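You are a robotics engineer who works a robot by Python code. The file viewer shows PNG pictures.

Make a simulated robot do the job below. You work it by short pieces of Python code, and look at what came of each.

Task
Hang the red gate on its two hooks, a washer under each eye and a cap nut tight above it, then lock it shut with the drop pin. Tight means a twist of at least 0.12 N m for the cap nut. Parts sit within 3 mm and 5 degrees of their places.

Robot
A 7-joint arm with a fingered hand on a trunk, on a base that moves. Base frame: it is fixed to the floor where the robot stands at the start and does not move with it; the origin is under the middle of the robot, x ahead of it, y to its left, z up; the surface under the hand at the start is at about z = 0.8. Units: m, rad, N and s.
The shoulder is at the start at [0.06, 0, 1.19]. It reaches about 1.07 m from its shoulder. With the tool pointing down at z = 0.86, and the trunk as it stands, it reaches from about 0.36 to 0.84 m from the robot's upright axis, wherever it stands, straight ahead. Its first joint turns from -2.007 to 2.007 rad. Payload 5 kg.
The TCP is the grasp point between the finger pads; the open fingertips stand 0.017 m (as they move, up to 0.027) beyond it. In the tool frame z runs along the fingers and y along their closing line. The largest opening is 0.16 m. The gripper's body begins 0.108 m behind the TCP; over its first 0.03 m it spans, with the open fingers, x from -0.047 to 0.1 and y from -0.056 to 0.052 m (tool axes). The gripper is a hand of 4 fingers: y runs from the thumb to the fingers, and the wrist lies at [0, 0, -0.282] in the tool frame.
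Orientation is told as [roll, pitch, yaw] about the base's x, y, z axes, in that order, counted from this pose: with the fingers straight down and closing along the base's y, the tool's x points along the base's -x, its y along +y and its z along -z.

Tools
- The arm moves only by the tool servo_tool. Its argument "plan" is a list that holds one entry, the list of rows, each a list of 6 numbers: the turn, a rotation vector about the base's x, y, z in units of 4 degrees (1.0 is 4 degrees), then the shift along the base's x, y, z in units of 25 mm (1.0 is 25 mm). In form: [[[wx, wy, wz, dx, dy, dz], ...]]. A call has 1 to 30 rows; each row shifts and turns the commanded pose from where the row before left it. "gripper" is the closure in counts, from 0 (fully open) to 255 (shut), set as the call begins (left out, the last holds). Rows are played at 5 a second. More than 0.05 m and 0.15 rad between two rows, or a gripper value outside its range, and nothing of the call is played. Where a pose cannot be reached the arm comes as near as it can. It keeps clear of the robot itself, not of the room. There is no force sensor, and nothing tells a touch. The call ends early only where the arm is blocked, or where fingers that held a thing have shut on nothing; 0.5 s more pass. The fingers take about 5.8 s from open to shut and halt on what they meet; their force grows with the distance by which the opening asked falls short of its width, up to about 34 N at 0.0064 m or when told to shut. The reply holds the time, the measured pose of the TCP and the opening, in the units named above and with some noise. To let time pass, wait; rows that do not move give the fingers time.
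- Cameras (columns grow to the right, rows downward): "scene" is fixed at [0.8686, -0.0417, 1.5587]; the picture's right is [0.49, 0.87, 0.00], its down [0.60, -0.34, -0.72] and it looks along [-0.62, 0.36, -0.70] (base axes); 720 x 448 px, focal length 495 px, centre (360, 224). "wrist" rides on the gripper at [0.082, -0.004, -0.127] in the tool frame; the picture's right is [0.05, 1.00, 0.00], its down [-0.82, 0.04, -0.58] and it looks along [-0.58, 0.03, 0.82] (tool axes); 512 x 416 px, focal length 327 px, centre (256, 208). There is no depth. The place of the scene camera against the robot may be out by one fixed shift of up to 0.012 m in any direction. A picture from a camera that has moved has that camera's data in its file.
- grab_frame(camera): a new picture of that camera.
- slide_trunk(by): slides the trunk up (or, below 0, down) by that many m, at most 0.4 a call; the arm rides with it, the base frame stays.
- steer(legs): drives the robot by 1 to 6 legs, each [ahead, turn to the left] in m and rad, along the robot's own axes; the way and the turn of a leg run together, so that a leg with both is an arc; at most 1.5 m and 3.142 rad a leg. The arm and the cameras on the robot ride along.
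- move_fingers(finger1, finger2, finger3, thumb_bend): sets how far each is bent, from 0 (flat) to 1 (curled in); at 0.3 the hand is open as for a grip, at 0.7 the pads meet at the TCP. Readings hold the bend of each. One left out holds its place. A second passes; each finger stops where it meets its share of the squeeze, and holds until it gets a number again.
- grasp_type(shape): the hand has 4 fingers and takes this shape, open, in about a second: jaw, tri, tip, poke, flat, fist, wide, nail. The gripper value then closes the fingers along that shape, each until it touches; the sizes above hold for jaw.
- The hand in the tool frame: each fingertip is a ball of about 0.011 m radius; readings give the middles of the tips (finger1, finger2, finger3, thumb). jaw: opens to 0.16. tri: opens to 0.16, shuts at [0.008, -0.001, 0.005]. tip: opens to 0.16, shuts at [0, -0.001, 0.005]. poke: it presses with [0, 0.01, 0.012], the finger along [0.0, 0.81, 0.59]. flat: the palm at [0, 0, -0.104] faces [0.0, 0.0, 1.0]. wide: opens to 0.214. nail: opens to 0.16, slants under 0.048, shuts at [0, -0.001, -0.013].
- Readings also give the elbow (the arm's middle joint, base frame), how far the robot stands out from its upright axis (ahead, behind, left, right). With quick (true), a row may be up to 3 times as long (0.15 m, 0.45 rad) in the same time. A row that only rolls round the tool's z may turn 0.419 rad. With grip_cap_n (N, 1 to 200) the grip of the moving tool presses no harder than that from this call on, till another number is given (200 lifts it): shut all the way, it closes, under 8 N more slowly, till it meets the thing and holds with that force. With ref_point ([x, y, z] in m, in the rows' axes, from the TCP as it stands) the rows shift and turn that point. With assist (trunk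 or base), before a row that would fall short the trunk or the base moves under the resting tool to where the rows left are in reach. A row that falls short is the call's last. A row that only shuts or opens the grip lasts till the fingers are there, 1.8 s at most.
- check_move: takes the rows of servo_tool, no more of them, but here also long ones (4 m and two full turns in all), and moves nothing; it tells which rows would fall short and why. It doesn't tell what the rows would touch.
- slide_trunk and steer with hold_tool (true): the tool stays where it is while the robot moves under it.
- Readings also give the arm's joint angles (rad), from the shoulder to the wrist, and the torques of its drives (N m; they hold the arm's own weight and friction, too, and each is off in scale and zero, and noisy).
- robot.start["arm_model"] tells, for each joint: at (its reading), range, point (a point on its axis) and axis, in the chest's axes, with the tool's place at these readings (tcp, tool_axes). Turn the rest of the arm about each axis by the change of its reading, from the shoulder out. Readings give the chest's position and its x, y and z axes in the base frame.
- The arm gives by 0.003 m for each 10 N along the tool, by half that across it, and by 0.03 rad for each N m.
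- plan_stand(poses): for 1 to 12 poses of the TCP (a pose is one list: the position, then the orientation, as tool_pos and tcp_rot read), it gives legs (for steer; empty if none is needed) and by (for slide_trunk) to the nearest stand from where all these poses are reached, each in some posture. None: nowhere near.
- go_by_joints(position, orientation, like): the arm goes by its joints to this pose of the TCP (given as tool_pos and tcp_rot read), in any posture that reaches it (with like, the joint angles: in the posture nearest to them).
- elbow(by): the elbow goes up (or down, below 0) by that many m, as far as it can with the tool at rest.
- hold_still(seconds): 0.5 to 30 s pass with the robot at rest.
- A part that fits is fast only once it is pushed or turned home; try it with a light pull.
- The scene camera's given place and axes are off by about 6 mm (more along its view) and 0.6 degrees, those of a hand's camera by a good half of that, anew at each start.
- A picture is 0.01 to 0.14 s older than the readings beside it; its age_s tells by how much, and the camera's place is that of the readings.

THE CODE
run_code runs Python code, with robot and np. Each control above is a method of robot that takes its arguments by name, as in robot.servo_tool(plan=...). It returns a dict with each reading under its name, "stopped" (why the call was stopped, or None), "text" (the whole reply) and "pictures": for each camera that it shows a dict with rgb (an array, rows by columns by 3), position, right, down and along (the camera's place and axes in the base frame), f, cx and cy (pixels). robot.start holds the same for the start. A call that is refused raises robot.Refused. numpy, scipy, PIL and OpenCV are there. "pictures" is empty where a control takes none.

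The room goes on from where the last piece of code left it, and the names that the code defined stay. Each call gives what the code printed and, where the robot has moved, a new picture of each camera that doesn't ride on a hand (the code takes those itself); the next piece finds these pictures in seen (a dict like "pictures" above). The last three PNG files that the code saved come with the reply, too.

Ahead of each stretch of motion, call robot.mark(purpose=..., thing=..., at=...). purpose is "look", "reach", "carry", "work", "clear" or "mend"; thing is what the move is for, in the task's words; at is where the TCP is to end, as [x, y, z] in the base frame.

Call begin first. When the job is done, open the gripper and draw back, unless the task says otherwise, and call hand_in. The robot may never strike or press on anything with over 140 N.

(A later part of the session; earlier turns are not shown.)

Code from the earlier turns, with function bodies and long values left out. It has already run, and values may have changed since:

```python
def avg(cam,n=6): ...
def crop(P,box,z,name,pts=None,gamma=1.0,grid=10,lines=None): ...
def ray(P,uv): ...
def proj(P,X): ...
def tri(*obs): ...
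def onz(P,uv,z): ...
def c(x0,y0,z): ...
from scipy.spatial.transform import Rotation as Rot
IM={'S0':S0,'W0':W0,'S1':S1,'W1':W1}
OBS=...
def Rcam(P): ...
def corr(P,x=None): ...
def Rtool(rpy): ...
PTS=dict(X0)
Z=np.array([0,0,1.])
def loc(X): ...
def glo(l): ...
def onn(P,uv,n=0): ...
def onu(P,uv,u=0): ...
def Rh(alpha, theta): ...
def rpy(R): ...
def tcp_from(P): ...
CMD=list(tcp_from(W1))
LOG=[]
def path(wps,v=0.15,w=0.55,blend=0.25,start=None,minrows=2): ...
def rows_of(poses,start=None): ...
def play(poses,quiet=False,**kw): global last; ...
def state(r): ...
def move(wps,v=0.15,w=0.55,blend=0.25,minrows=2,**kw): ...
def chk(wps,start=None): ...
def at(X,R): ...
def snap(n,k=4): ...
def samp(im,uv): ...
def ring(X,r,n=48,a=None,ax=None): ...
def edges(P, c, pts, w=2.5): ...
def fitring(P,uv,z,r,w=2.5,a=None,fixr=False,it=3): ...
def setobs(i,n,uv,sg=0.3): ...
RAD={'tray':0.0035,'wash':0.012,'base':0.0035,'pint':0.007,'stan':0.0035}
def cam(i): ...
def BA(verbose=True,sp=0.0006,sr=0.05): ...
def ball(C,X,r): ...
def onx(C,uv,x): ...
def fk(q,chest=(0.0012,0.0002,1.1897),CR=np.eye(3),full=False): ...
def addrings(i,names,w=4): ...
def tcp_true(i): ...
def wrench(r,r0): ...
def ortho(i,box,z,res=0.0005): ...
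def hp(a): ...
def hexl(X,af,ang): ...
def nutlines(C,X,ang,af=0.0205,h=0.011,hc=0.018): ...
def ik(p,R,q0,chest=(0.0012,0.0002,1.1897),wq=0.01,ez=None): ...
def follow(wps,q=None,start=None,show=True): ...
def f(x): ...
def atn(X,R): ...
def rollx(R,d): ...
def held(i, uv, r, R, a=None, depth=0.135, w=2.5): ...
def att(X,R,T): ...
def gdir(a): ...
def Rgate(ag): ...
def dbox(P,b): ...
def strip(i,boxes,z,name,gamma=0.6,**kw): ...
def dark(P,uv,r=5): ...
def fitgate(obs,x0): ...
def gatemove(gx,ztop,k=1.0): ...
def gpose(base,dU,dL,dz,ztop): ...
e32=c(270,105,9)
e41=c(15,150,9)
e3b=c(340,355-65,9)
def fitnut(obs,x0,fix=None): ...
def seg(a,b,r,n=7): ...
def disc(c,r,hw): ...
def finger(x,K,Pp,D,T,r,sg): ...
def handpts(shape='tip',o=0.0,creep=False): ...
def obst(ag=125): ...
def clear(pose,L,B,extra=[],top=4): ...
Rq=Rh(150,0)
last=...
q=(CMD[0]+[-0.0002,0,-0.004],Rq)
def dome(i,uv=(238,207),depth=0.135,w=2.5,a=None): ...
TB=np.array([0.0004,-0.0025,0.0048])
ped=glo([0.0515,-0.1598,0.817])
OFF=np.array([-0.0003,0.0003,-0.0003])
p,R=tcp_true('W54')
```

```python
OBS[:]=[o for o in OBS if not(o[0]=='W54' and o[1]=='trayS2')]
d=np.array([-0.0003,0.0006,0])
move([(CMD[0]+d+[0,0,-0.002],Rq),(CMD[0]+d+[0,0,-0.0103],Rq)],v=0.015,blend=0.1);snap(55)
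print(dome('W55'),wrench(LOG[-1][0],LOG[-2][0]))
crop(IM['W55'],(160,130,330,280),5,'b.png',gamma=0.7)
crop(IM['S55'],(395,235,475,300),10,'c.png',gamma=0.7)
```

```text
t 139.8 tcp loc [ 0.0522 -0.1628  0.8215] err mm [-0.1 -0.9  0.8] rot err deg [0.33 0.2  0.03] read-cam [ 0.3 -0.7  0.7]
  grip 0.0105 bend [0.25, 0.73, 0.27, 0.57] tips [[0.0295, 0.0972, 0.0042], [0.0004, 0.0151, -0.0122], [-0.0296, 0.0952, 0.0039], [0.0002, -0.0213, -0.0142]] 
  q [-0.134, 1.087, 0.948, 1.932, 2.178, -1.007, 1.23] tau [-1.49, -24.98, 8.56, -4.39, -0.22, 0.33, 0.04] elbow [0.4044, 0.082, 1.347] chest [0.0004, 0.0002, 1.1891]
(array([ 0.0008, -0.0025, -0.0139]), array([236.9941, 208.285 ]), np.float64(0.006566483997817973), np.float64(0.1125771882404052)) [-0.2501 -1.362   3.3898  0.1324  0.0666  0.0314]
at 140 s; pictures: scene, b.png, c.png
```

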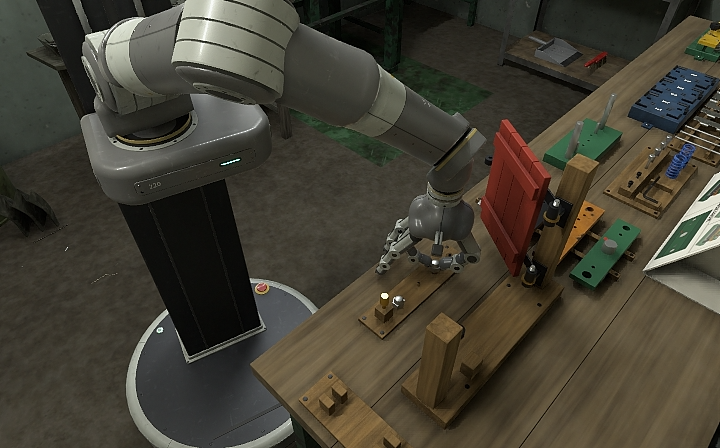

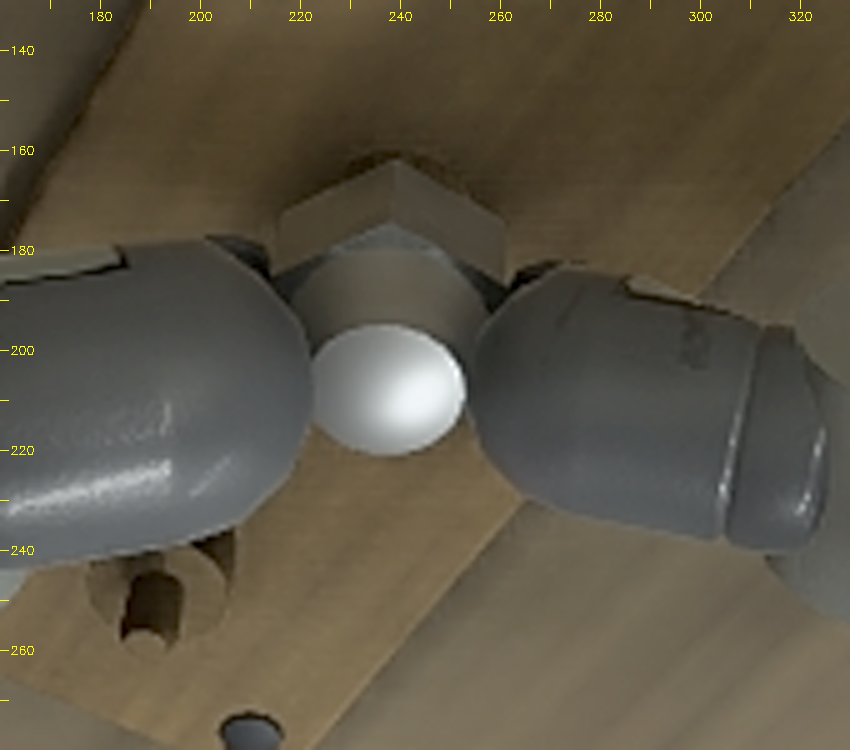

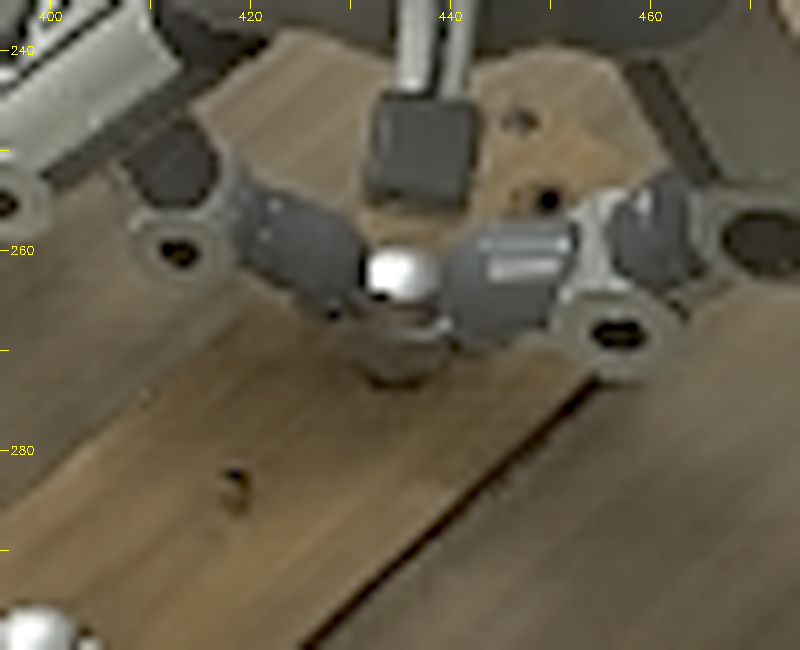

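```python
XN=glo([0.1603,-0.1573,0.8118]);TN=np.array([0,-0.0018,0]);OFF=np.array([0.0,0.0,-0.0003])
robot.mark(purpose='reach',thing='second cap nut',at=[float(v) for v in XN])
q=(CMD[0].copy(),Rq)
play([q]*4+path([(q[0]+[0,0,0.03],Rq),att(XN+[0,0,0.04],Rq,TN),att(XN+[0,0,0.003]+OFF,Rq,TN)],v=0.08,blend=0.15),gripper=208);snap(56)
crop(IM['W56'],(0,0,512,416),2,'a.png',gamma=0.6,grid=20)
print(dome('W56',(241.5,208),w=4))
```

```text
t 144.4 tcp loc [ 0.1614 -0.1588  0.8153] err mm [ 0.1 -0.2  0.8] rot err deg [0.2  0.19 0.12] read-cam [ 0.4 -0.5 -0.1]
  grip 0.0298 bend [0.01, 0.68, 0.02, 0.53] tips [[0.0299, 0.1245, -0.0152], [-0.0002, 0.0259, -0.0121], [-0.0302, 0.1242, -0.0146], [0.0, -0.0271, -0.014]] 
  q [0.117, 1.047, 0.934, 2.084, 2.079, -0.93, 1.11] tau [-0.97, -23.93, 8.2, -3.61, -0.17, 0.08, 0.05] elbow [0.4092, -0.0095, 1.3587] chest [0.0005, 0.0003, 1.1889]
(array([ 0.0008, -0.0023, -0.0131]), array([237.4363, 207.2655]), np.float64(0.006509601824827984), np.float64(0.12852052051622054))
at 144 s; pictures: scene, a.png
```

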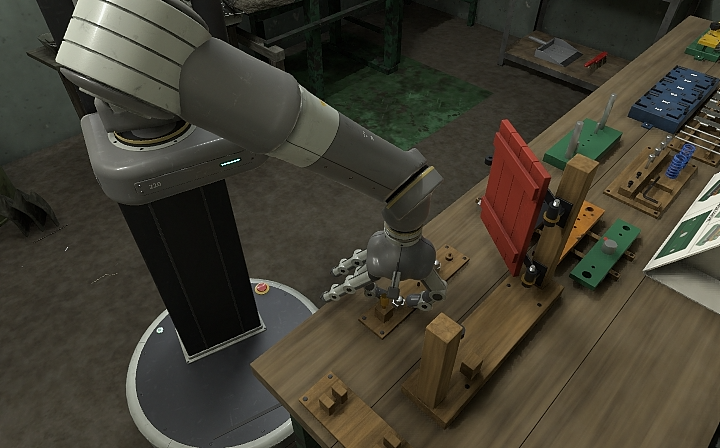

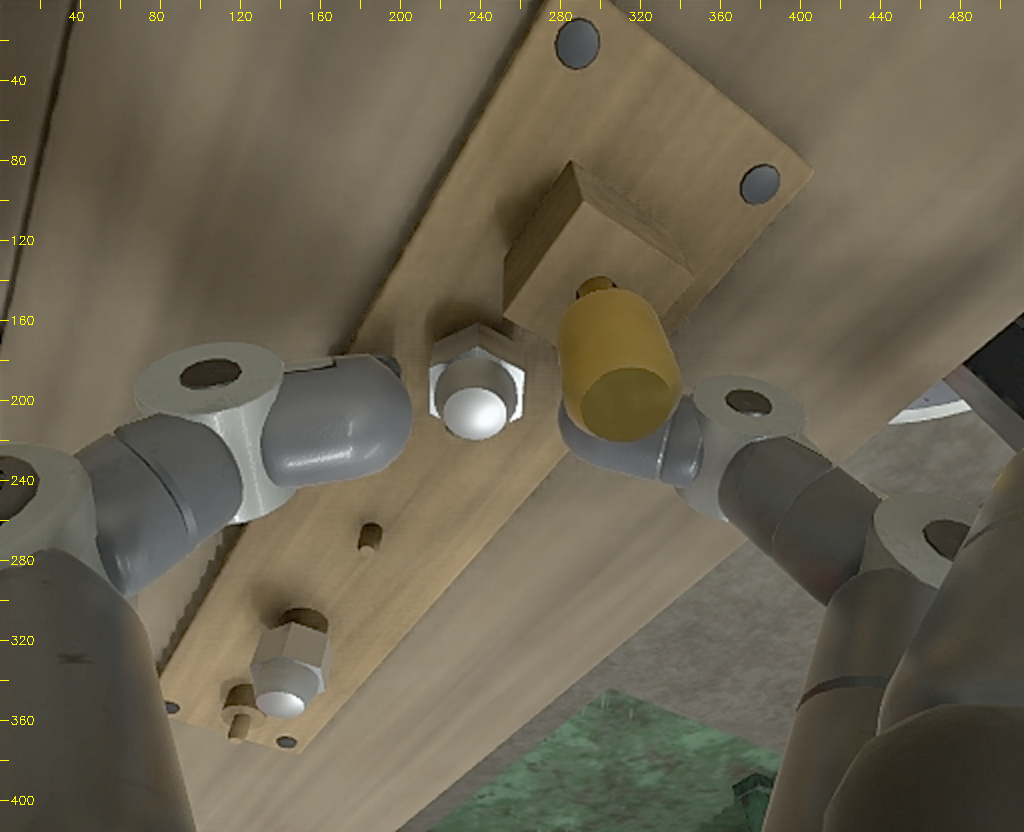

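```python
addrings('W56',['trayS3','trayS4','pintop'],w=4)
q=(CMD[0]+[0,0,-0.003]+0.0004*Rq[:,0],Rq)
play([q,q],quiet=True);play([q]*5,gripper=255,grip_cap_n=8);snap(57)
robot.mark(purpose='carry',thing='second cap nut',at=[float(v) for v in glo([0,0,1.06])])
if not last['stopped']:
    move([(CMD[0]+[0,0,0.008],Rq)],v=0.015);snap(58)
    for i in('W57','W58'): print(dome(i))
    crop(IM['W57'],(160,130,330,280),5,'a.png',gamma=0.7)
    crop(IM['W58'],(160,130,330,280),5,'b.png',gamma=0.7)
chk([(glo([0.15,-0.15,0.9]),Rq),(glo([0.08,-0.06,1.09]),Rq),(glo([0,0,1.085]),Rh(147,0)),(glo([0,0,1.06]),Rh(147,0)),(glo([0,0,1.06]),Rh(177,0))]);
```

```text
W56 trayS3 [-1.8 -1.5] 3.92 0.08
W56 trayS4 [-1.5 -1.4] 3.95 0.08
W56 pintop [-2.1 -2.5] 5.92 0.19
t 146.9 tcp loc [ 0.1628 -0.1591  0.813 ] err mm [-0.  -1.3  1.5] rot err deg [0.27 0.22 0.23] read-cam [ 0.8  0.1 -1.4]
  grip 0.0132 bend [0.15, 0.72, 0.16, 0.56] tips [[0.0301, 0.1099, -0.0036], [0.0, 0.0162, -0.0122], [-0.0304, 0.1089, -0.0029], [-0.0006, -0.0209, -0.0146]] 
  q [0.115, 1.051, 0.927, 2.084, 2.068, -0.925, 1.114] tau [-1.24, -23.21, 8.2, -2.88, -0.09, 0.07, 0.04] elbow [0.4106, -0.0078, 1.3588] chest [0.0005, 0.0002, 1.1889]
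t 148.3 tcp loc [ 0.1628 -0.158   0.8188] err mm [ 1.  -1.  -0.7] rot err deg [0.25 0.17 0.13] read-cam [ 2.  -1.3 -0.4]
  grip 0.0106 bend [0.24, 0.73, 0.25, 0.57] tips [[0.0307, 0.0979, 0.0016], [0.0002, 0.0151, -0.0107], [-0.0302, 0.0978, 0.0026], [-0.0006, -0.0209, -0.0146]] 
  q [0.124, 1.037, 0.939, 2.086, 2.091, -0.934, 1.1] tau [-0.99, -23.72, 8.31, -4.09, -0.05, 0.0, 0.01] elbow [0.4039, -0.0111, 1.3651] chest [0.0006, 0.0003, 1.1889]
(array([-0.0016, -0.0019, -0.0102]), array([238.5738, 207.8575]), np.float64(0.006350125689723514), np.float64(0.5964516440596048))
(array([-0.0003, -0.0019, -0.0127]), array([238.4769, 208.8964]), np.float64(0.0064935207579412905), np.float64(0.11920222153217543))
every row is in reach
fingertips at the last pose, as now bent (base frame): [[0.435, 0.423, 1.057], [0.503, 0.48, 1.071], [0.415, 0.479, 1.057], [0.537, 0.492, 1.074]]
at 148 s; pictures: scene, a.png, b.png
```

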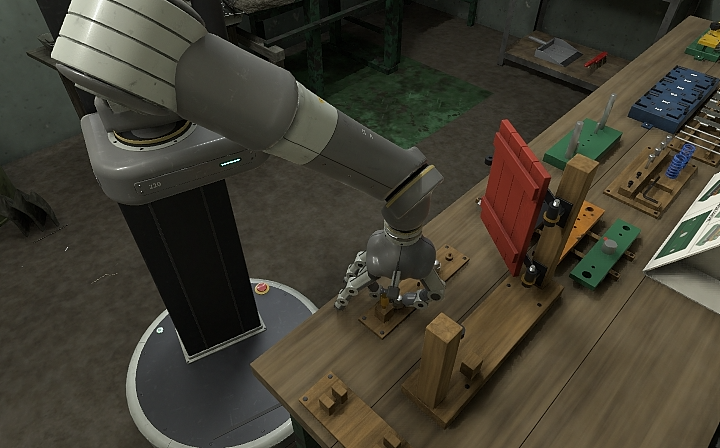

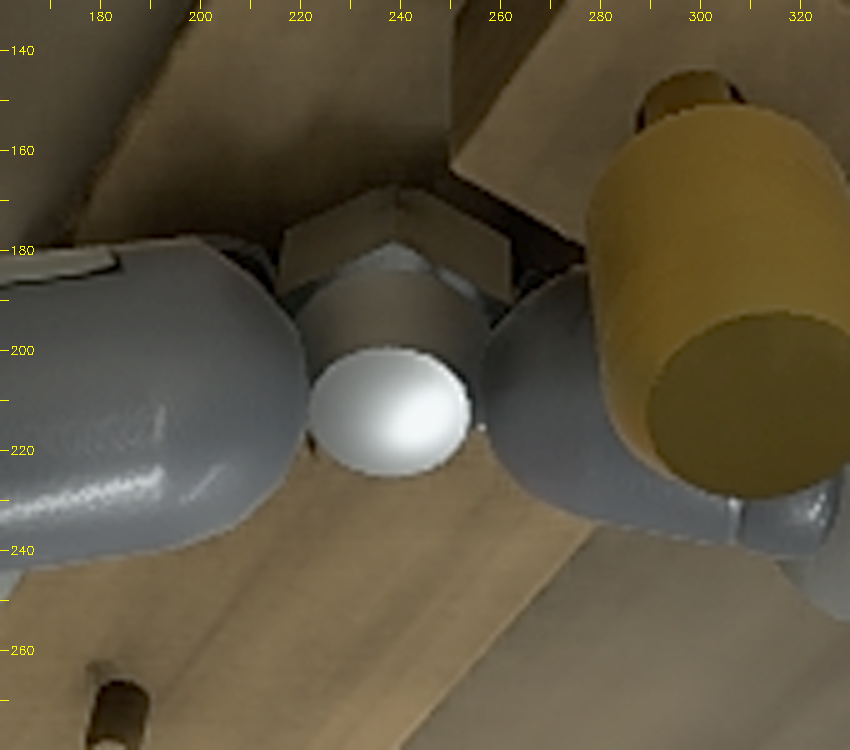

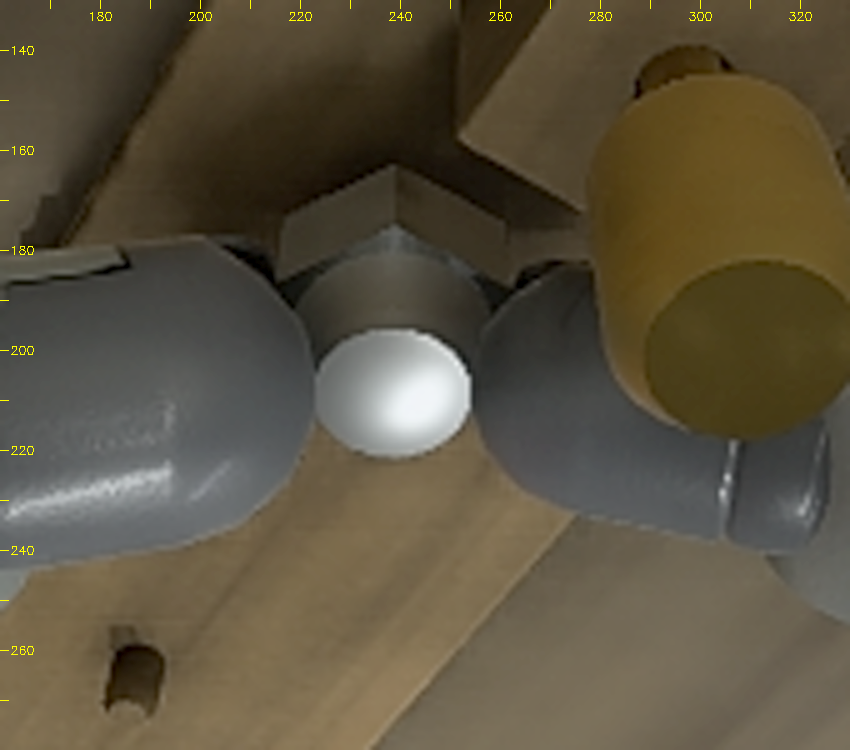

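```python
import inspect
print(CMD, loc(CMD[0]))
```

```text
[array([0.4116, 0.2853, 0.8195]), array([[ 0.7296, -0.6839,  0.    ],
       [-0.6839, -0.7296,  0.    ],
       [-0.    ,  0.    , -1.    ]])] [ 0.1615 -0.1587  0.8195]
at 148 s; pictures: none, as the robot has not moved
```

```python
snap(59)
crop(IM['S59'],(0,0,720,448),2,'s.png',grid=0)
crop(IM['W59'],(0,0,512,416),2,'w.png',gamma=0.7)
print(dome('W59'))
print({k:loc(v).round(4) for k,v in PTS.items()})
```

```text
(array([-0.0004, -0.0019, -0.0126]), array([238.4941, 208.8983]), np.float64(0.006488526988395722), np.float64(0.11084484384017346))
{'trayS1': array([-0.0185, -0.1816,  0.8092]), 'trayS2': array([-0.0184, -0.1377,  0.8092]), 'trayS3': array([ 0.2254, -0.1822,  0.8092]), 'trayS4': array([ 0.2255, -0.1381,  0.8092]), 'washA': array([ 0.0035, -0.1597,  0.8203]), 'washB': array([ 0.0514, -0.1598,  0.8202]), 'nutA': array([ 0.0997, -0.1601,  0.8238]), 'nutB': array([ 0.1609, -0.1575,  0.8245]), 'pintop': array([ 0.1974, -0.1601,  0.8683]), 'postH1': array([-0.0736, -0.0169,  1.1001]), 'postH2': array([-0.0736,  0.0176,  1.1002]), 'postH3': array([-0.0387,  0.0176,  1.1002]), 'postH4': array([-0.0386, -0.0171,  1.1001]), 'hookU': array([-0.    ,  0.    ,  1.0607]), 'hookL': array([-0.0001,  0.    ,  0.9113]), 'baseS1': array([-0.0062, -0.0319,  0.8263]), 'postL1': array([ 0.2481, -0.018 ,  1.0101]), 'postL2': array([0.2482, 0.0168, 1.0101]), 'postL3': array([0.2814, 0.0171, 1.0101]), 'postL4': array([ 0.2808, -0.0177,  1.0101]), 'eyeL': array([ 0.3731, -0.1709,  0.8689]), 'latch': array([0.3739, 0.0533, 0.9458]), 'standS': array([ 0.4005, -0.1425,  0.8094]), 'blk': array([0.2011, 0.0281, 0.8567]), 'blk2': array([0.1747, 0.0296, 0.8539]), 'baseS2': array([ 0.2136, -0.0323,  0.8263]), 'trayC1': array([-0.026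 , -0.1895,  0.8077]), 'trayC2': array([-0.0261, -0.1302,  0.8077]), 'baseS3': array([-0.0061,  0.0321,  0.8263]), 'collL': array([-0.    ,  0.    ,  0.8744]), 'collU': array([-0.0001,  0.    ,  1.0257]), 'keeper': array([ 0.2237, -0.0001,  0.9617]), 'tmpW': array([-0.002 ,  0.    ,  1.0723]), 'flatW': array([ 0.0714, -0.1383,  0.8122]), 'tmpW2': array([ 0.0008, -0.0005,  1.0704]), 'eyeU': array([ 0.3731, -0.1708,  1.0192]), 'gGap0': array([ 0.373 , -0.1337,  1.0443]), 'gGap1': array([ 0.3733, -0.0922,  1.0443]), 'gGap2': array([ 0.3735, -0.0505,  1.0443]), 'gGap3': array([ 0.3734, -0.0087,  1.0443]), 'standS2': array([ 0.3462, -0.1427,  0.8094]), 'domeB': array([ 0.1603, -0.1573,  0.8281])}
at 148 s; pictures: s.png, w.png
```

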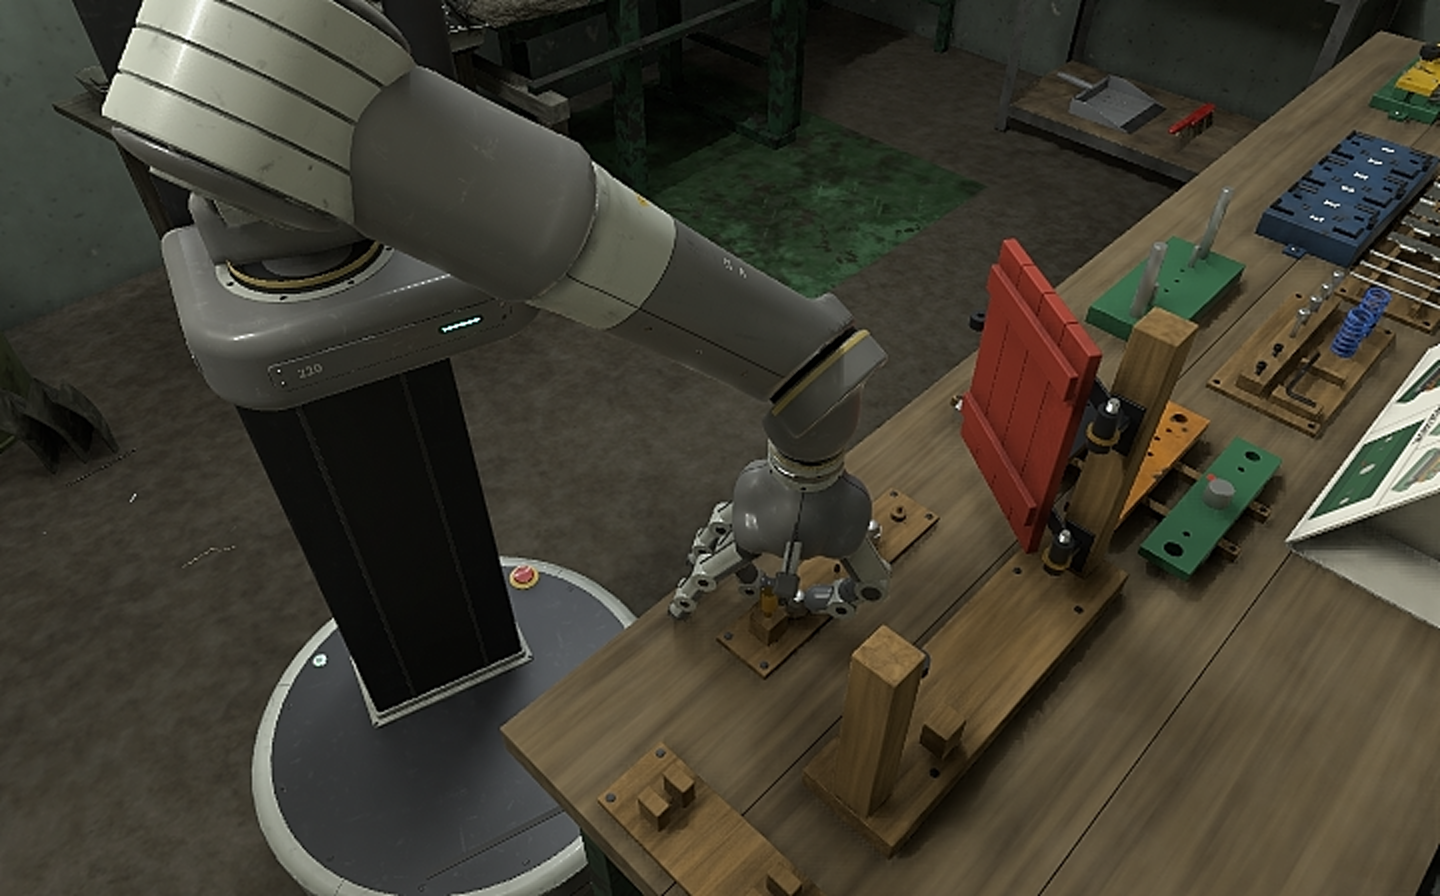

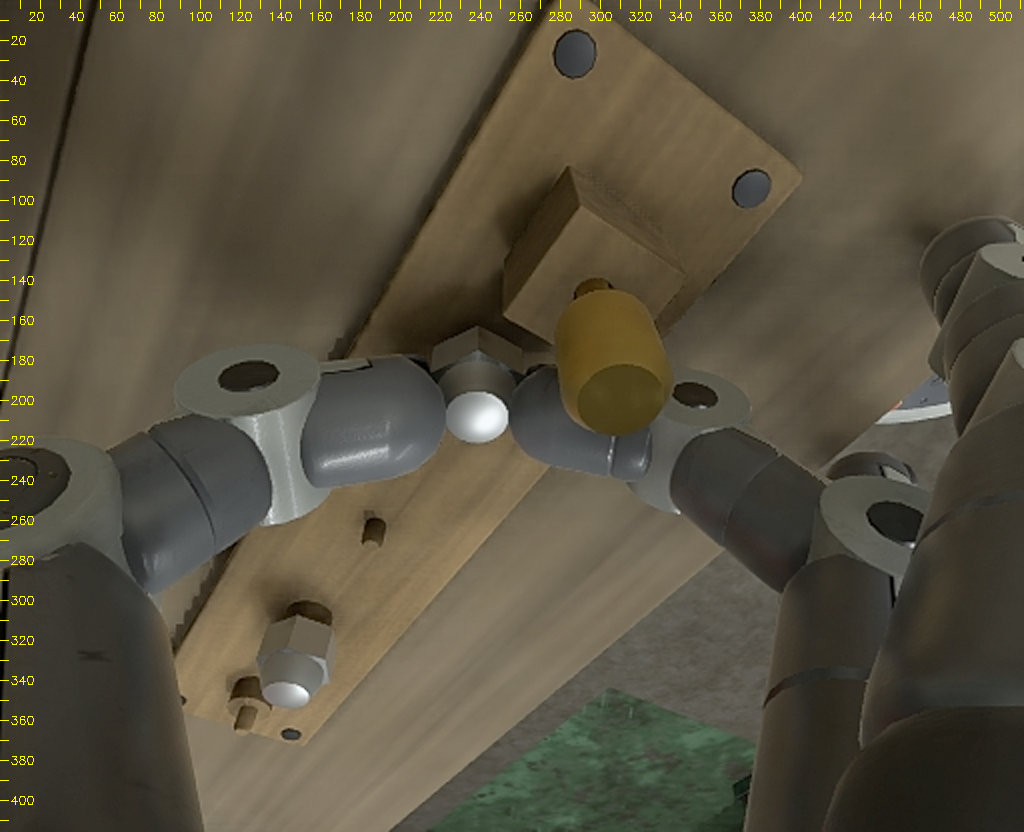

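```python
NB=np.array([-0.0002,-0.0019,0.0055])
R1=Rh(147,0)
wps=[(glo([0.1612,-0.1587,0.85]),Rq),(glo([0.15,-0.15,0.9]),Rq),(glo([0.08,-0.04,1.09]),Rq),(glo([0.02,-0.005,1.10]),R1),att(glo([0,0,1.074]),R1,NB)]
L=handpts('nail',0,True)
for p in path(wps,v=0.1):
    print(loc(p[0]).round(3),clear(p,L,obst(125),top=3))
chk(wps); follow(wps)
for a in (140,143,147,150,160,170,180,185,190,200):
    print(a,clear(att(glo([0,0,1.052]),Rh(a,0),NB),L,obst(125),top=3))
```

```text
[ 0.161 -0.159  0.824] [(3.6, 'f2', 'pinblk'), (7.6, 'f1', 'table'), (7.6, 'f3', 'table')]
[ 0.161 -0.159  0.835] [(7.6, 'f2', 'pinblk'), (10.9, 'f2', 'pin'), (18.6, 'f1', 'table')]
[ 0.16  -0.157  0.852] [(11.7, 'f2', 'pin'), (18.8, 'f2', 'pinblk'), (29.2, 'th', 'pinblk')]
[ 0.157 -0.155  0.871] [(17.8, 'f2', 'pin'), (35.3, 'th', 'pin'), (36.0, 'f2', 'pinblk')]
[ 0.152 -0.151  0.889] [(31.1, 'f2', 'pin'), (44.7, 'th', 'pin'), (53.0, 'f1', 'pin')]
[ 0.147 -0.145  0.906] [(46.5, 'f2', 'pin'), (53.5, 'f1', 'pin'), (59.6, 'th', 'pin')]
[ 0.142 -0.137  0.922] [(57.2, 'f1', 'pin'), (63.3, 'f2', 'pin'), (76.8, 'th', 'pin')]
[ 0.136 -0.128  0.938] [(64.7, 'f1', 'pin'), (81.1, 'f2', 'pin'), (84.9, 'cam', 'postL')]
[ 0.13  -0.119  0.954] [(75.8, 'f1', 'pin'), (86.2, 'th', 'armU'), (87.1, 'th', 'batU')]
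[ 0.124 -0.11   0.97 ] [(76.4, 'th', 'armU'), (79.1, 'th', 'batU'), (83.9, 'th', 'gate')]
[ 0.118 -0.1    0.986] [(68.8, 'th', 'armU'), (73.7, 'th', 'batU'), (75.5, 'th', 'strapU')]
[ 0.113 -0.091  1.001] [(64.7, 'th', 'armU'), (66.6, 'th', 'strapU'), (69.8, 'th', 'batU')]
[ 0.107 -0.082  1.017] [(60.7, 'th', 'strapU'), (64.9, 'th', 'armU'), (68.5, 'th', 'batU')]
[ 0.101 -0.073  1.033] [(59.4, 'th', 'strapU'), (67.3, 'th', 'armU'), (67.5, 'th', 'gate')]
[ 0.095 -0.064  1.049] [(62.7, 'th', 'strapU'), (66.8, 'th', 'armU'), (68.1, 'th', 'gate')]
[ 0.089 -0.055  1.065] [(61.6, 'th', 'strapU'), (68.0, 'th', 'gate'), (70.3, 'th', 'batU')]
[ 0.082 -0.045  1.079] [(61.8, 'th', 'strapU'), (66.8, 'th', 'gate'), (70.0, 'th', 'post')]
[ 0.071 -0.036  1.089] [(60.2, 'th', 'strapU'), (63.8, 'th', 'gate'), (64.7, 'th', 'post')]
[ 0.057 -0.026  1.094] [(53.1, 'th', 'post'), (56.9, 'th', 'strapU'), (59.6, 'th', 'gate')]
[ 0.04  -0.017  1.097] [(38.1, 'th', 'post'), (53.0, 'th', 'gate'), (55.5, 'th', 'strapU')]
[ 0.025 -0.009  1.095] [(25.5, 'th', 'post'), (45.3, 'th', 'gate'), (46.1, 'f2', 'gate')]
[ 0.012 -0.004  1.089] [(16.5, 'th', 'post'), (34.1, 'f2', 'gate'), (37.3, 'th', 'strapU')]
[ 0.004 -0.002  1.083] [(11.2, 'th', 'post'), (27.0, 'f2', 'gate'), (30.2, 'th', 'strapU')]
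[ 0.001 -0.001  1.08 ] [(9.0, 'th', 'post'), (24.7, 'f2', 'gate'), (27.3, 'th', 'strapU')]
every row is in reach
fingertips at the last pose, as now bent (base frame): [[0.476, 0.389, 1.076], [0.507, 0.471, 1.09], [0.43, 0.427, 1.076], [0.53, 0.499, 1.093]]
[ 0.1612 -0.1587  0.85  ] [-0.21  0.72  0.54  2.1   2.54 -0.6   0.66] err 0.0 elbow [0.33 0.08 1.46]
[ 0.15 -0.15  0.9 ] [-0.32  0.58  0.44  2.08  2.86 -0.67  0.43] err 0.0 elbow [0.29 0.09 1.49]
[ 0.08 -0.04  1.09] [-0.02  0.8   1.13  1.52  2.86 -1.55  0.87] err 0.001 elbow [0.35 0.04 1.45]
[ 0.02  -0.005  1.1  ] [-0.21  0.92  1.11  1.25  2.86 -1.72  0.9 ] err 0.001 elbow [0.36 0.1  1.41]
[ 0.0012 -0.0015  1.0795] [-0.28  0.94  1.04  1.21  2.86 -1.67  0.88] err 0.001 elbow [0.36 0.12 1.4 ]
140 [(4.7, 'th', 'post'), (5.6, 'th', 'strapU'), (18.7, 'f2', 'strapU')]
143 [(5.6, 'th', 'strapU'), (6.7, 'th', 'post'), (18.2, 'f2', 'strapU')]
147 [(5.7, 'th', 'strapU'), (9.0, 'th', 'post'), (17.4, 'f2', 'strapU')]
150 [(5.8, 'th', 'strapU'), (10.8, 'th', 'post'), (16.8, 'f2', 'strapU')]
160 [(5.8, 'th', 'strapU'), (14.6, 'f2', 'strapU'), (15.9, 'f2', 'gate')]
170 [(6.1, 'th', 'strapU'), (10.9, 'f2', 'gate'), (12.3, 'f2', 'strapU')]
180 [(4.7, 'f2', 'gate'), (6.7, 'th', 'strapU'), (7.0, 'f3', 'gate')]
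185 [(0.2, 'f3', 'gate'), (0.7, 'f3', 'batU'), (1.4, 'f2', 'gate')]
190 [(-6.9, 'f3', 'batU'), (-5.6, 'f3', 'gate'), (-0.8, 'f2', 'gate')]
200 [(-14.9, 'f3', 'gate'), (-7.1, 'f2', 'gate'), (-6.7, 'f3', 'batU')]
at 148 s; pictures: scene
```

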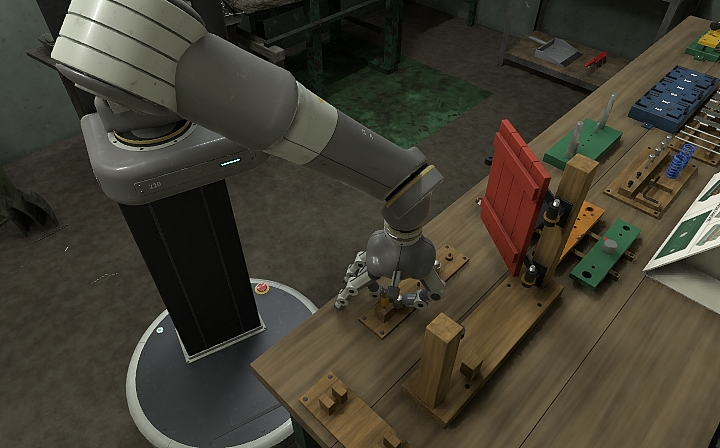

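```python
robot.mark(purpose='carry',thing='second cap nut',at=[float(v) for v in att(glo([0,0,1.054]),R1,NB)[0]])
ps=path(wps,v=0.1,blend=0.45)
for p in ps[:5]: print(loc(p[0]))
r=play(ps)
snap(60)
crop(IM['W60'],(0,0,512,416),2,'w.png',gamma=0.7,pts=[proj(cam('W60'),PTS[k]) for k in ('hookU','hookL','baseS1','baseS2','baseS3','keeper','postL1','postL2')])
crop(IM['S60'],(480,120,640,260),6,'s.png',gamma=0.7,pts=[proj(cam('S60'),PTS['hookU'])])
print(dome('W60'))
```

```text
[ 0.1615 -0.1587  0.8221]
[ 0.1613 -0.1586  0.8285]
[ 0.1603 -0.1579  0.8386]
[ 0.1585 -0.1565  0.8524]
[ 0.1558 -0.1541  0.8697]
t 153.9 tcp loc [ 0.0018 -0.0003  1.079 ] err mm [ 1.3 -0.3 -0.5] rot err deg [-0.05 -0.09  0.16] read-cam [ 0.8  0.7 -1.6]
  grip 0.0107 bend [0.26, 0.73, 0.26, 0.57] tips [[0.0304, 0.0953, 0.0037], [0.0002, 0.0151, -0.0107], [-0.0302, 0.0956, 0.0046], [-0.0006, -0.0209, -0.0146]] 
  q [-0.225, 1.037, 1.223, 1.21, 2.745, -1.778, 0.988] tau [-0.39, -32.24, 9.79, -7.12, -0.18, 0.11, 0.05] elbow [0.3843, 0.1132, 1.3766] chest [0.0007, 0.0005, 1.1889]
(array([-0.0003, -0.002 , -0.0127]), array([238.2644, 208.8837]), np.float64(0.006496924622756974), np.float64(0.14196803333647084))
at 154 s; pictures: scene, w.png, s.png
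```

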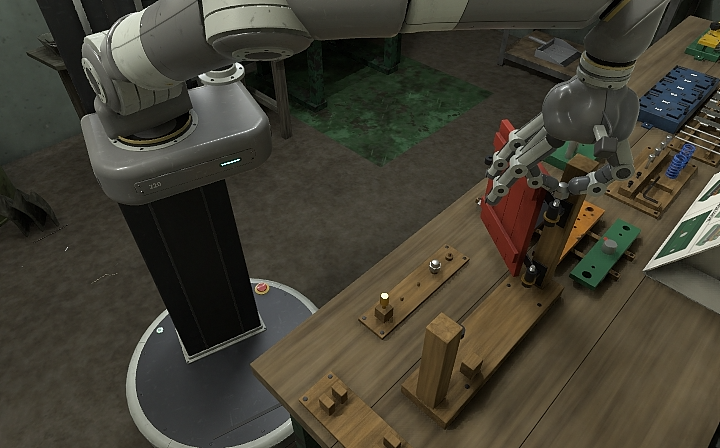

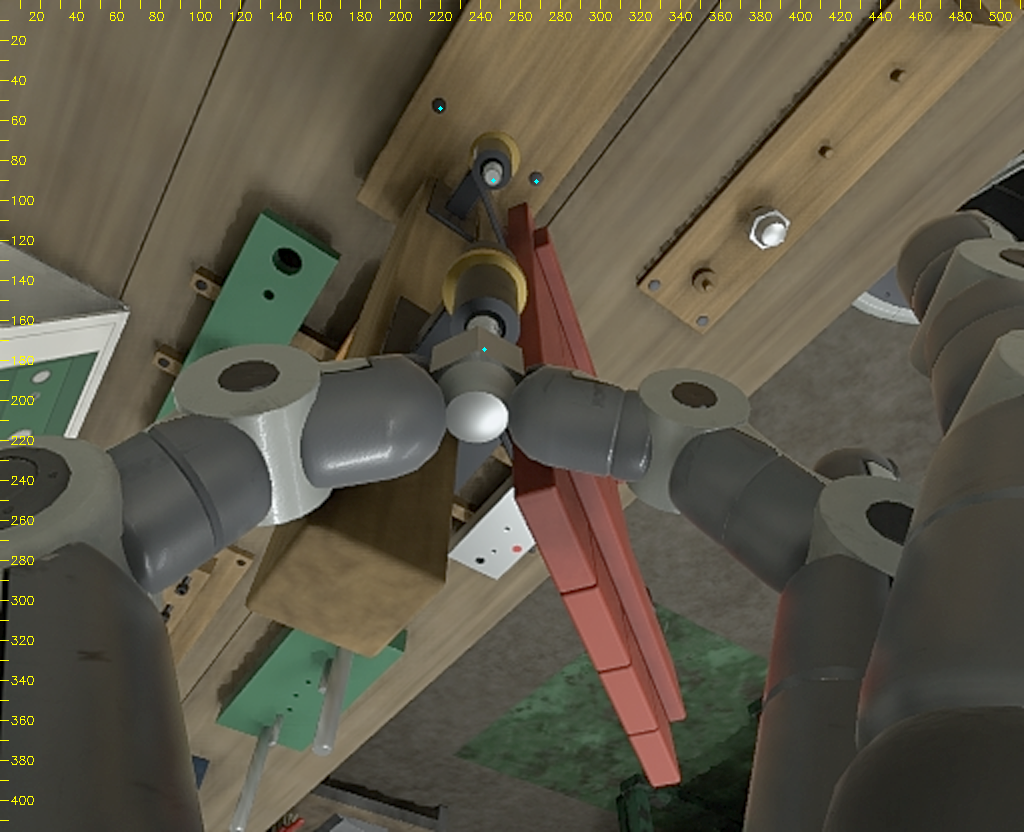

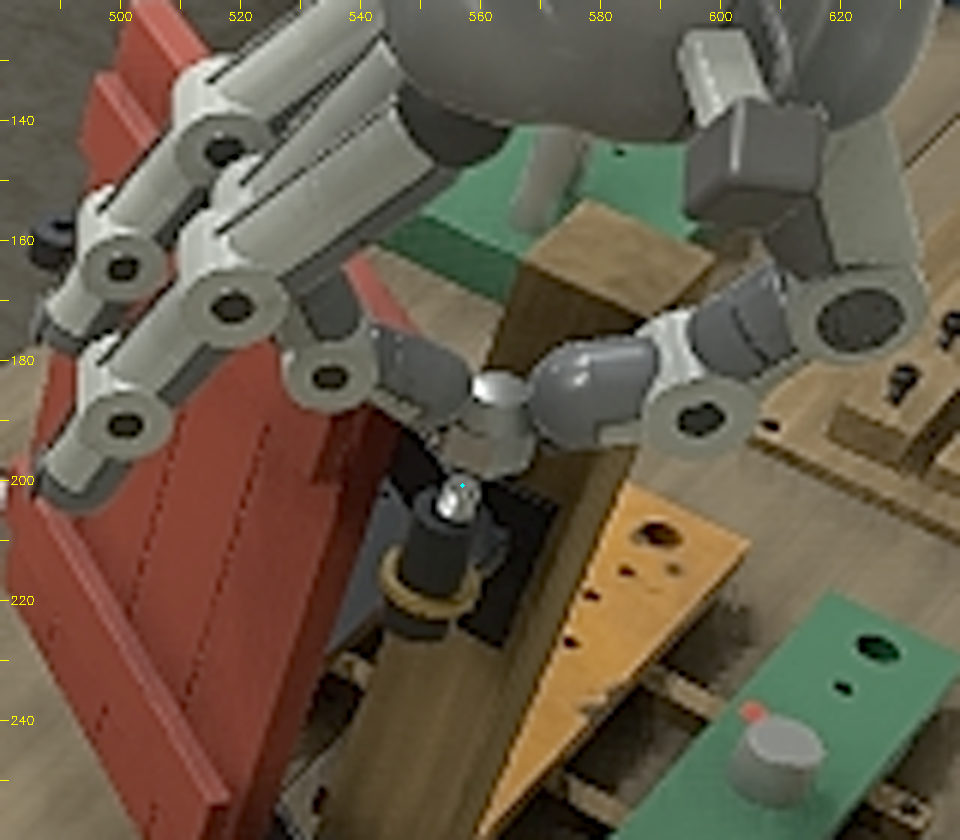

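```python
addrings('W60',['baseS1','baseS3','trayS1','trayS2'],w=3)
strip('W60',[(110,260,230,335),(215,115,275,190)],8,'w.png',pts=[proj(cam('W60'),PTS[k]) for k in ('hookU','postH1','postH2','postH3','postH4')])
```

```text
W60 baseS1 [-0.1 -1.1] 4.05 0.09
W60 baseS3 [-0.3 -1.4] 3.85 0.08
W60 trayS1 [-0.1 -1. ] 4.14 0.17
W60 trayS2 [-0.2 -0.9] 4.1 0.1
at 154 s; pictures: w.png
```

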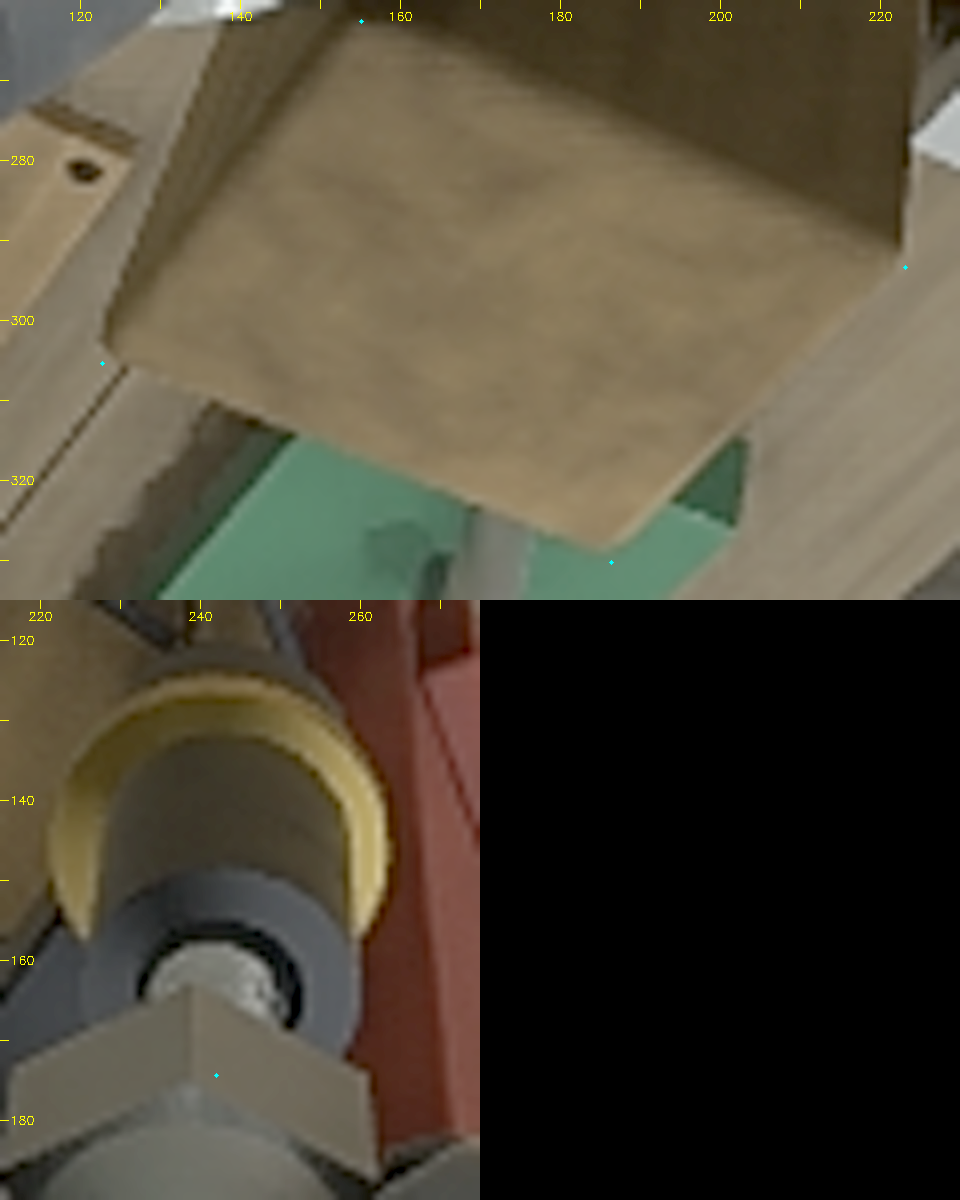

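```python
k=c(110,260,8)
print({n:proj(cam('W60'),PTS[n]).round(1) for n in ('postH1','postH2','postH3','postH4')})
setobs('W60','postH1',k(610,553),0.6);setobs('W60','postH2',k(99,352),0.6);setobs('W60','postH4',k(904,254),0.6)
BA(False,sp=0.001)
p,R=tcp_true('W60');print('true',loc(p),'cmd',loc(CMD[0]),np.degrees(Rot.from_matrix(R@CMD[1].T).as_rotvec()))
d=dome('W60')[0];D=p+R@d;print('dome',loc(D),'bottom',loc(p+R@NB))
uv,X,rr,e=fitring(IM['S60'],proj(cam('S60'),D),D[2],0.0065,w=2);print('scene dome',uv,proj(cam('S60'),D),loc(X),rr,e)
print('tri',loc(tri((cam('S60'),uv),(cam('W60'),dome('W60')[1]))[0]))
B0=D-0.0182*Z
def ov(i,B0,ang): 
    return [proj(cam(i),q) for q in (ring(B0+0.0182*Z,0.0065),hexl(B0,0.0202,ang),hexl(B0+0.0103*Z,0.0202,ang),ring(glo([0,0,1.052]),0.005))]
crop(IM['W60'],(205,140,275,230),10,'w.png',gamma=0.6,lines=ov('W60',B0,3))
crop(IM['S60'],(540,175,585,220),20,'s.png',gamma=0.6,lines=ov('S60',B0,3))
```

```text
{'postH1': array([186.4, 330.3]), 'postH2': array([122.8, 305.4]), 'postH3': array([155.1, 262.6]), 'postH4': array([223.1, 293.4])}
cost 79.25117635940038 n 432
S [ 0.0008 -0.0038  0.0097 -0.0048 -0.0141 -0.007 ] [0.0011 0.0011 0.0012 0.0012 0.0013 0.0012]
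W [0.0047 0.0012 0.0055 0.0018 0.0035 0.0082] [0.0002 0.0003 0.0005 0.0007 0.0007 0.001 ]
{'W0': [-0.2, 0.1, 0.1], 'W10': [-0.0, -0.6, -0.2], 'W11': [-0.1, -0.2, 0.6], 'W12': [0.5, 0.5, -0.1], 'W13': [-0.3, -0.1, -0.3], 'W14': [-1.3, 1.0, 0.3], 'W15': [0.2, 0.6, -0.3], 'W16': [-0.1, -0.7, 0.3], 'W19': [0.2, -0.0, 0.7], 'W2': [0.7, -0.0, -0.3], 'W20': [-1.0, -1.0, -0.4], 'W21': [0.8, 0.9, -0.3], 'W22': [-0.2, -0.5, 0.4], 'W25': [1.1, 1.0, -0.3], 'W28': [-0.1, -0.9, 0.1], 'W3': [0.3, 1.5, 0.8], 'W30': [0.6, -0.8, 0.3], 'W31': [-0.5, -0.9, -0.8], 'W32': [-1.1, -0.5, -0.2], 'W33': [0.2, -0.5, -0.0], 'W36': [0.5, 0.2, -0.4], 'W38': [0.2, -0.5, -0.7], 'W39': [0.1, 0.9, 1.1], 'W4': [0.1, 0.1, -0.6], 'W40': [-0.6, 0.3, -0.8], 'W41': [0.9, -0.2, 1.1], 'W44': [-0.9, -0.5, 0.9], 'W45': [1.0, 0.4, 1.1], 'W46': [-1.0, -0.7, -1.6], 'W47': [-0.3, 0.7, -0.4], 'W48': [1.2, -0.3, -0.0], 'W49': [0.5, 0.9, -0.6], 'W5': [1.0, -0.7, 0.4], 'W50': [-0.3, 0.2, 0.5], 'W54': [0.1, -0.6, -0.5], 'W56': [-0.5, -0.2, 0.6], 'W60': [-0.7, 0.5, 0.1], 'W7': [-0.9, -1.4, -0.3], 'W8': [-0.9, 0.8, 0.0], 'W9': [0.4, 1.2, 0.1]}
true [ 0.0011 -0.0009  1.0791] cmd [ 0.0012 -0.0015  1.0795] [-0.0537 -0.0616  0.1603]
dome [-0.0003  0.0005  1.0917] bottom [-0.0001  0.0006  1.0736]
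scene dome [563.545  184.8828] [563.2125 184.9229] [-0.0007  0.0008  1.0917] 0.006567801486325611 0.1516327521142298
tri [0.0002 0.0009 1.0925]
at 154 s; pictures: w.png, s.png
```

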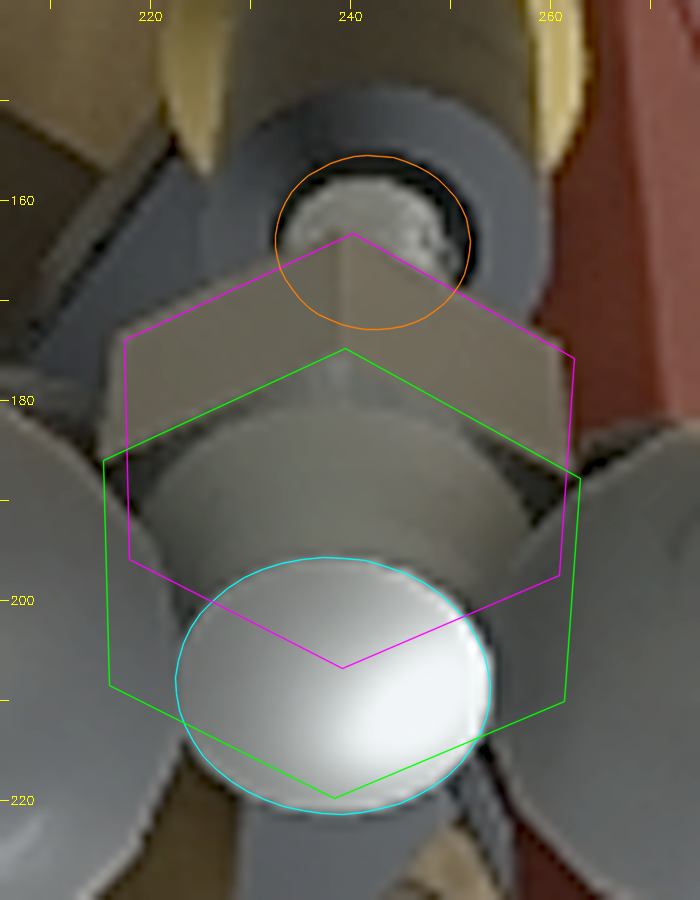

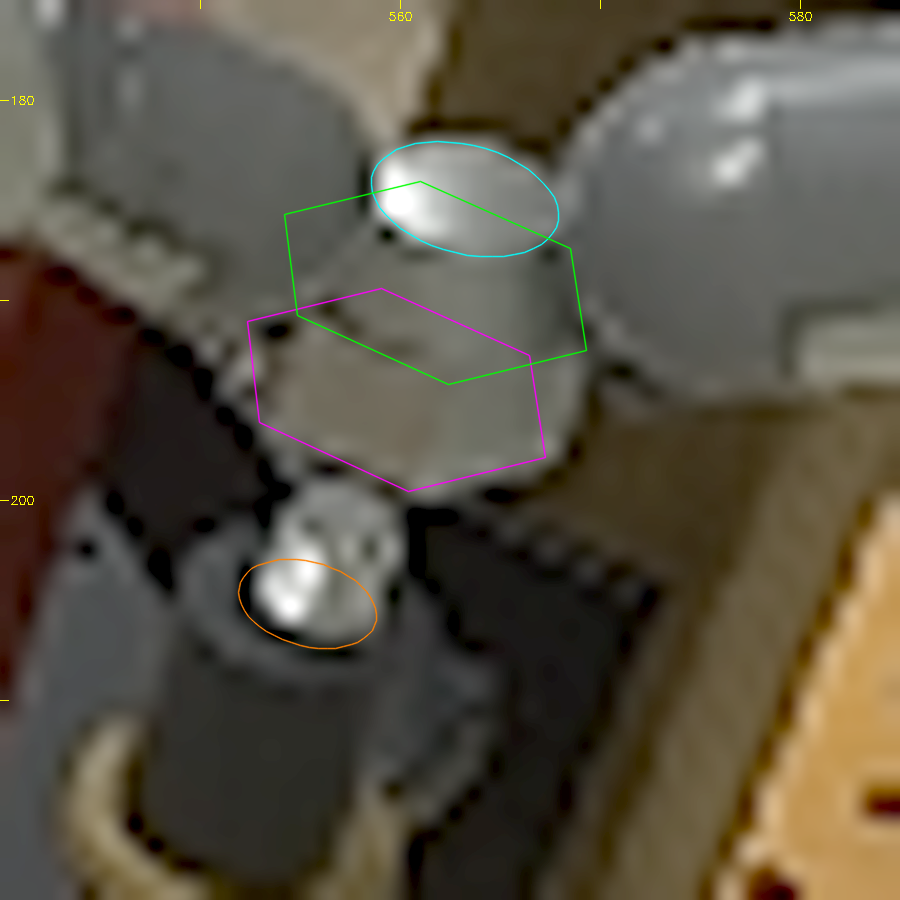

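```python
OFF=np.array([0.0001,-0.0006,0.0003])
def nb(z,a=147): return att(glo(np.array([0,0,z])+OFF),Rh(a,0),NB)
r=move([nb(1.068),nb(1.0555)],v=0.02)
snap(61)
print(dome('W61'),wrench(LOG[-1][0],LOG[-2][0]))
def nutlook(n,ang=0,names=['baseS1','baseS3','trayS1','trayS2'],uv0=(238,207)):
    W,S='W%s'%n,'S%s'%n
    import io,contextlib
    with contextlib.redirect_stdout(io.StringIO()):
        addrings(W,names,w=3);BA(False,sp=0.001)
    p,R=tcp_true(W);print('true',loc(p),'cmd',loc(CMD[0]),np.degrees(Rot.from_matrix(R@CMD[1].T).as_rotvec()))
    d=dome(W,uv0);D=p+R@d[0];print('dome tool',d[0],d[1],'dome',loc(D))
    uv,X,rr,e=fitring(IM[S],proj(cam(S),D),D[2],0.0065,w=2);print('scene dome',uv,proj(cam(S),D),rr,e,'tri',loc(tri((cam(S),uv),(cam(W),d[1]))[0]))
    B0=D-0.0182*Z
    crop(IM[W],(195,130,285,230),9,'w.png',gamma=0.6,lines=ov(W,B0,ang)[:3])
    crop(IM[S],(530,180,585,230),18,'s.png',gamma=0.6,lines=ov(S,B0,ang)[:2])
nutlook(61)
```

```text
t 155.6 tcp loc [ 0.0019 -0.0016  1.0636] err mm [ 0.6 -0.5  2.3] rot err deg [ 0.01 -0.09  0.18] read-cam [-0.2  0.3 -0.4]
  grip 0.0108 bend [0.26, 0.73, 0.26, 0.57] tips [[0.0304, 0.0953, 0.0037], [-0.0003, 0.0148, -0.0117], [-0.0302, 0.0956, 0.0046], [-0.0006, -0.0209, -0.0146]] 
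  q [-0.22, 1.051, 1.215, 1.234, 2.716, -1.742, 0.984] tau [-1.64, -28.23, 8.96, -5.74, 0.22, 0.47, -0.06] elbow [0.3871, 0.1098, 1.3693] chest [0.0005, 0.0001, 1.189]
(array([ 0.0001, -0.0024, -0.0132]), array([237.2065, 208.775 ]), np.float64(0.006528330990387654), np.float64(0.12318382771245677)) [-0.8336 -3.6354  5.9315  0.6057 -0.5675 -0.1109]
true [ 0.0014 -0.0014  1.0635] cmd [ 0.0013 -0.0021  1.0613] [ 0.0197 -0.0936  0.1713]
dome tool [ 0.     -0.0024 -0.0132] [237.2174 208.7787] dome [0.0002 0.0006 1.0767]
scene dome [560.247 192.859] [560.2313 192.9738] 0.006591900490352152 0.15835191427840026 tri [0.0004 0.0007 1.077 ]
at 156 s; pictures: scene, w.png, s.png
```

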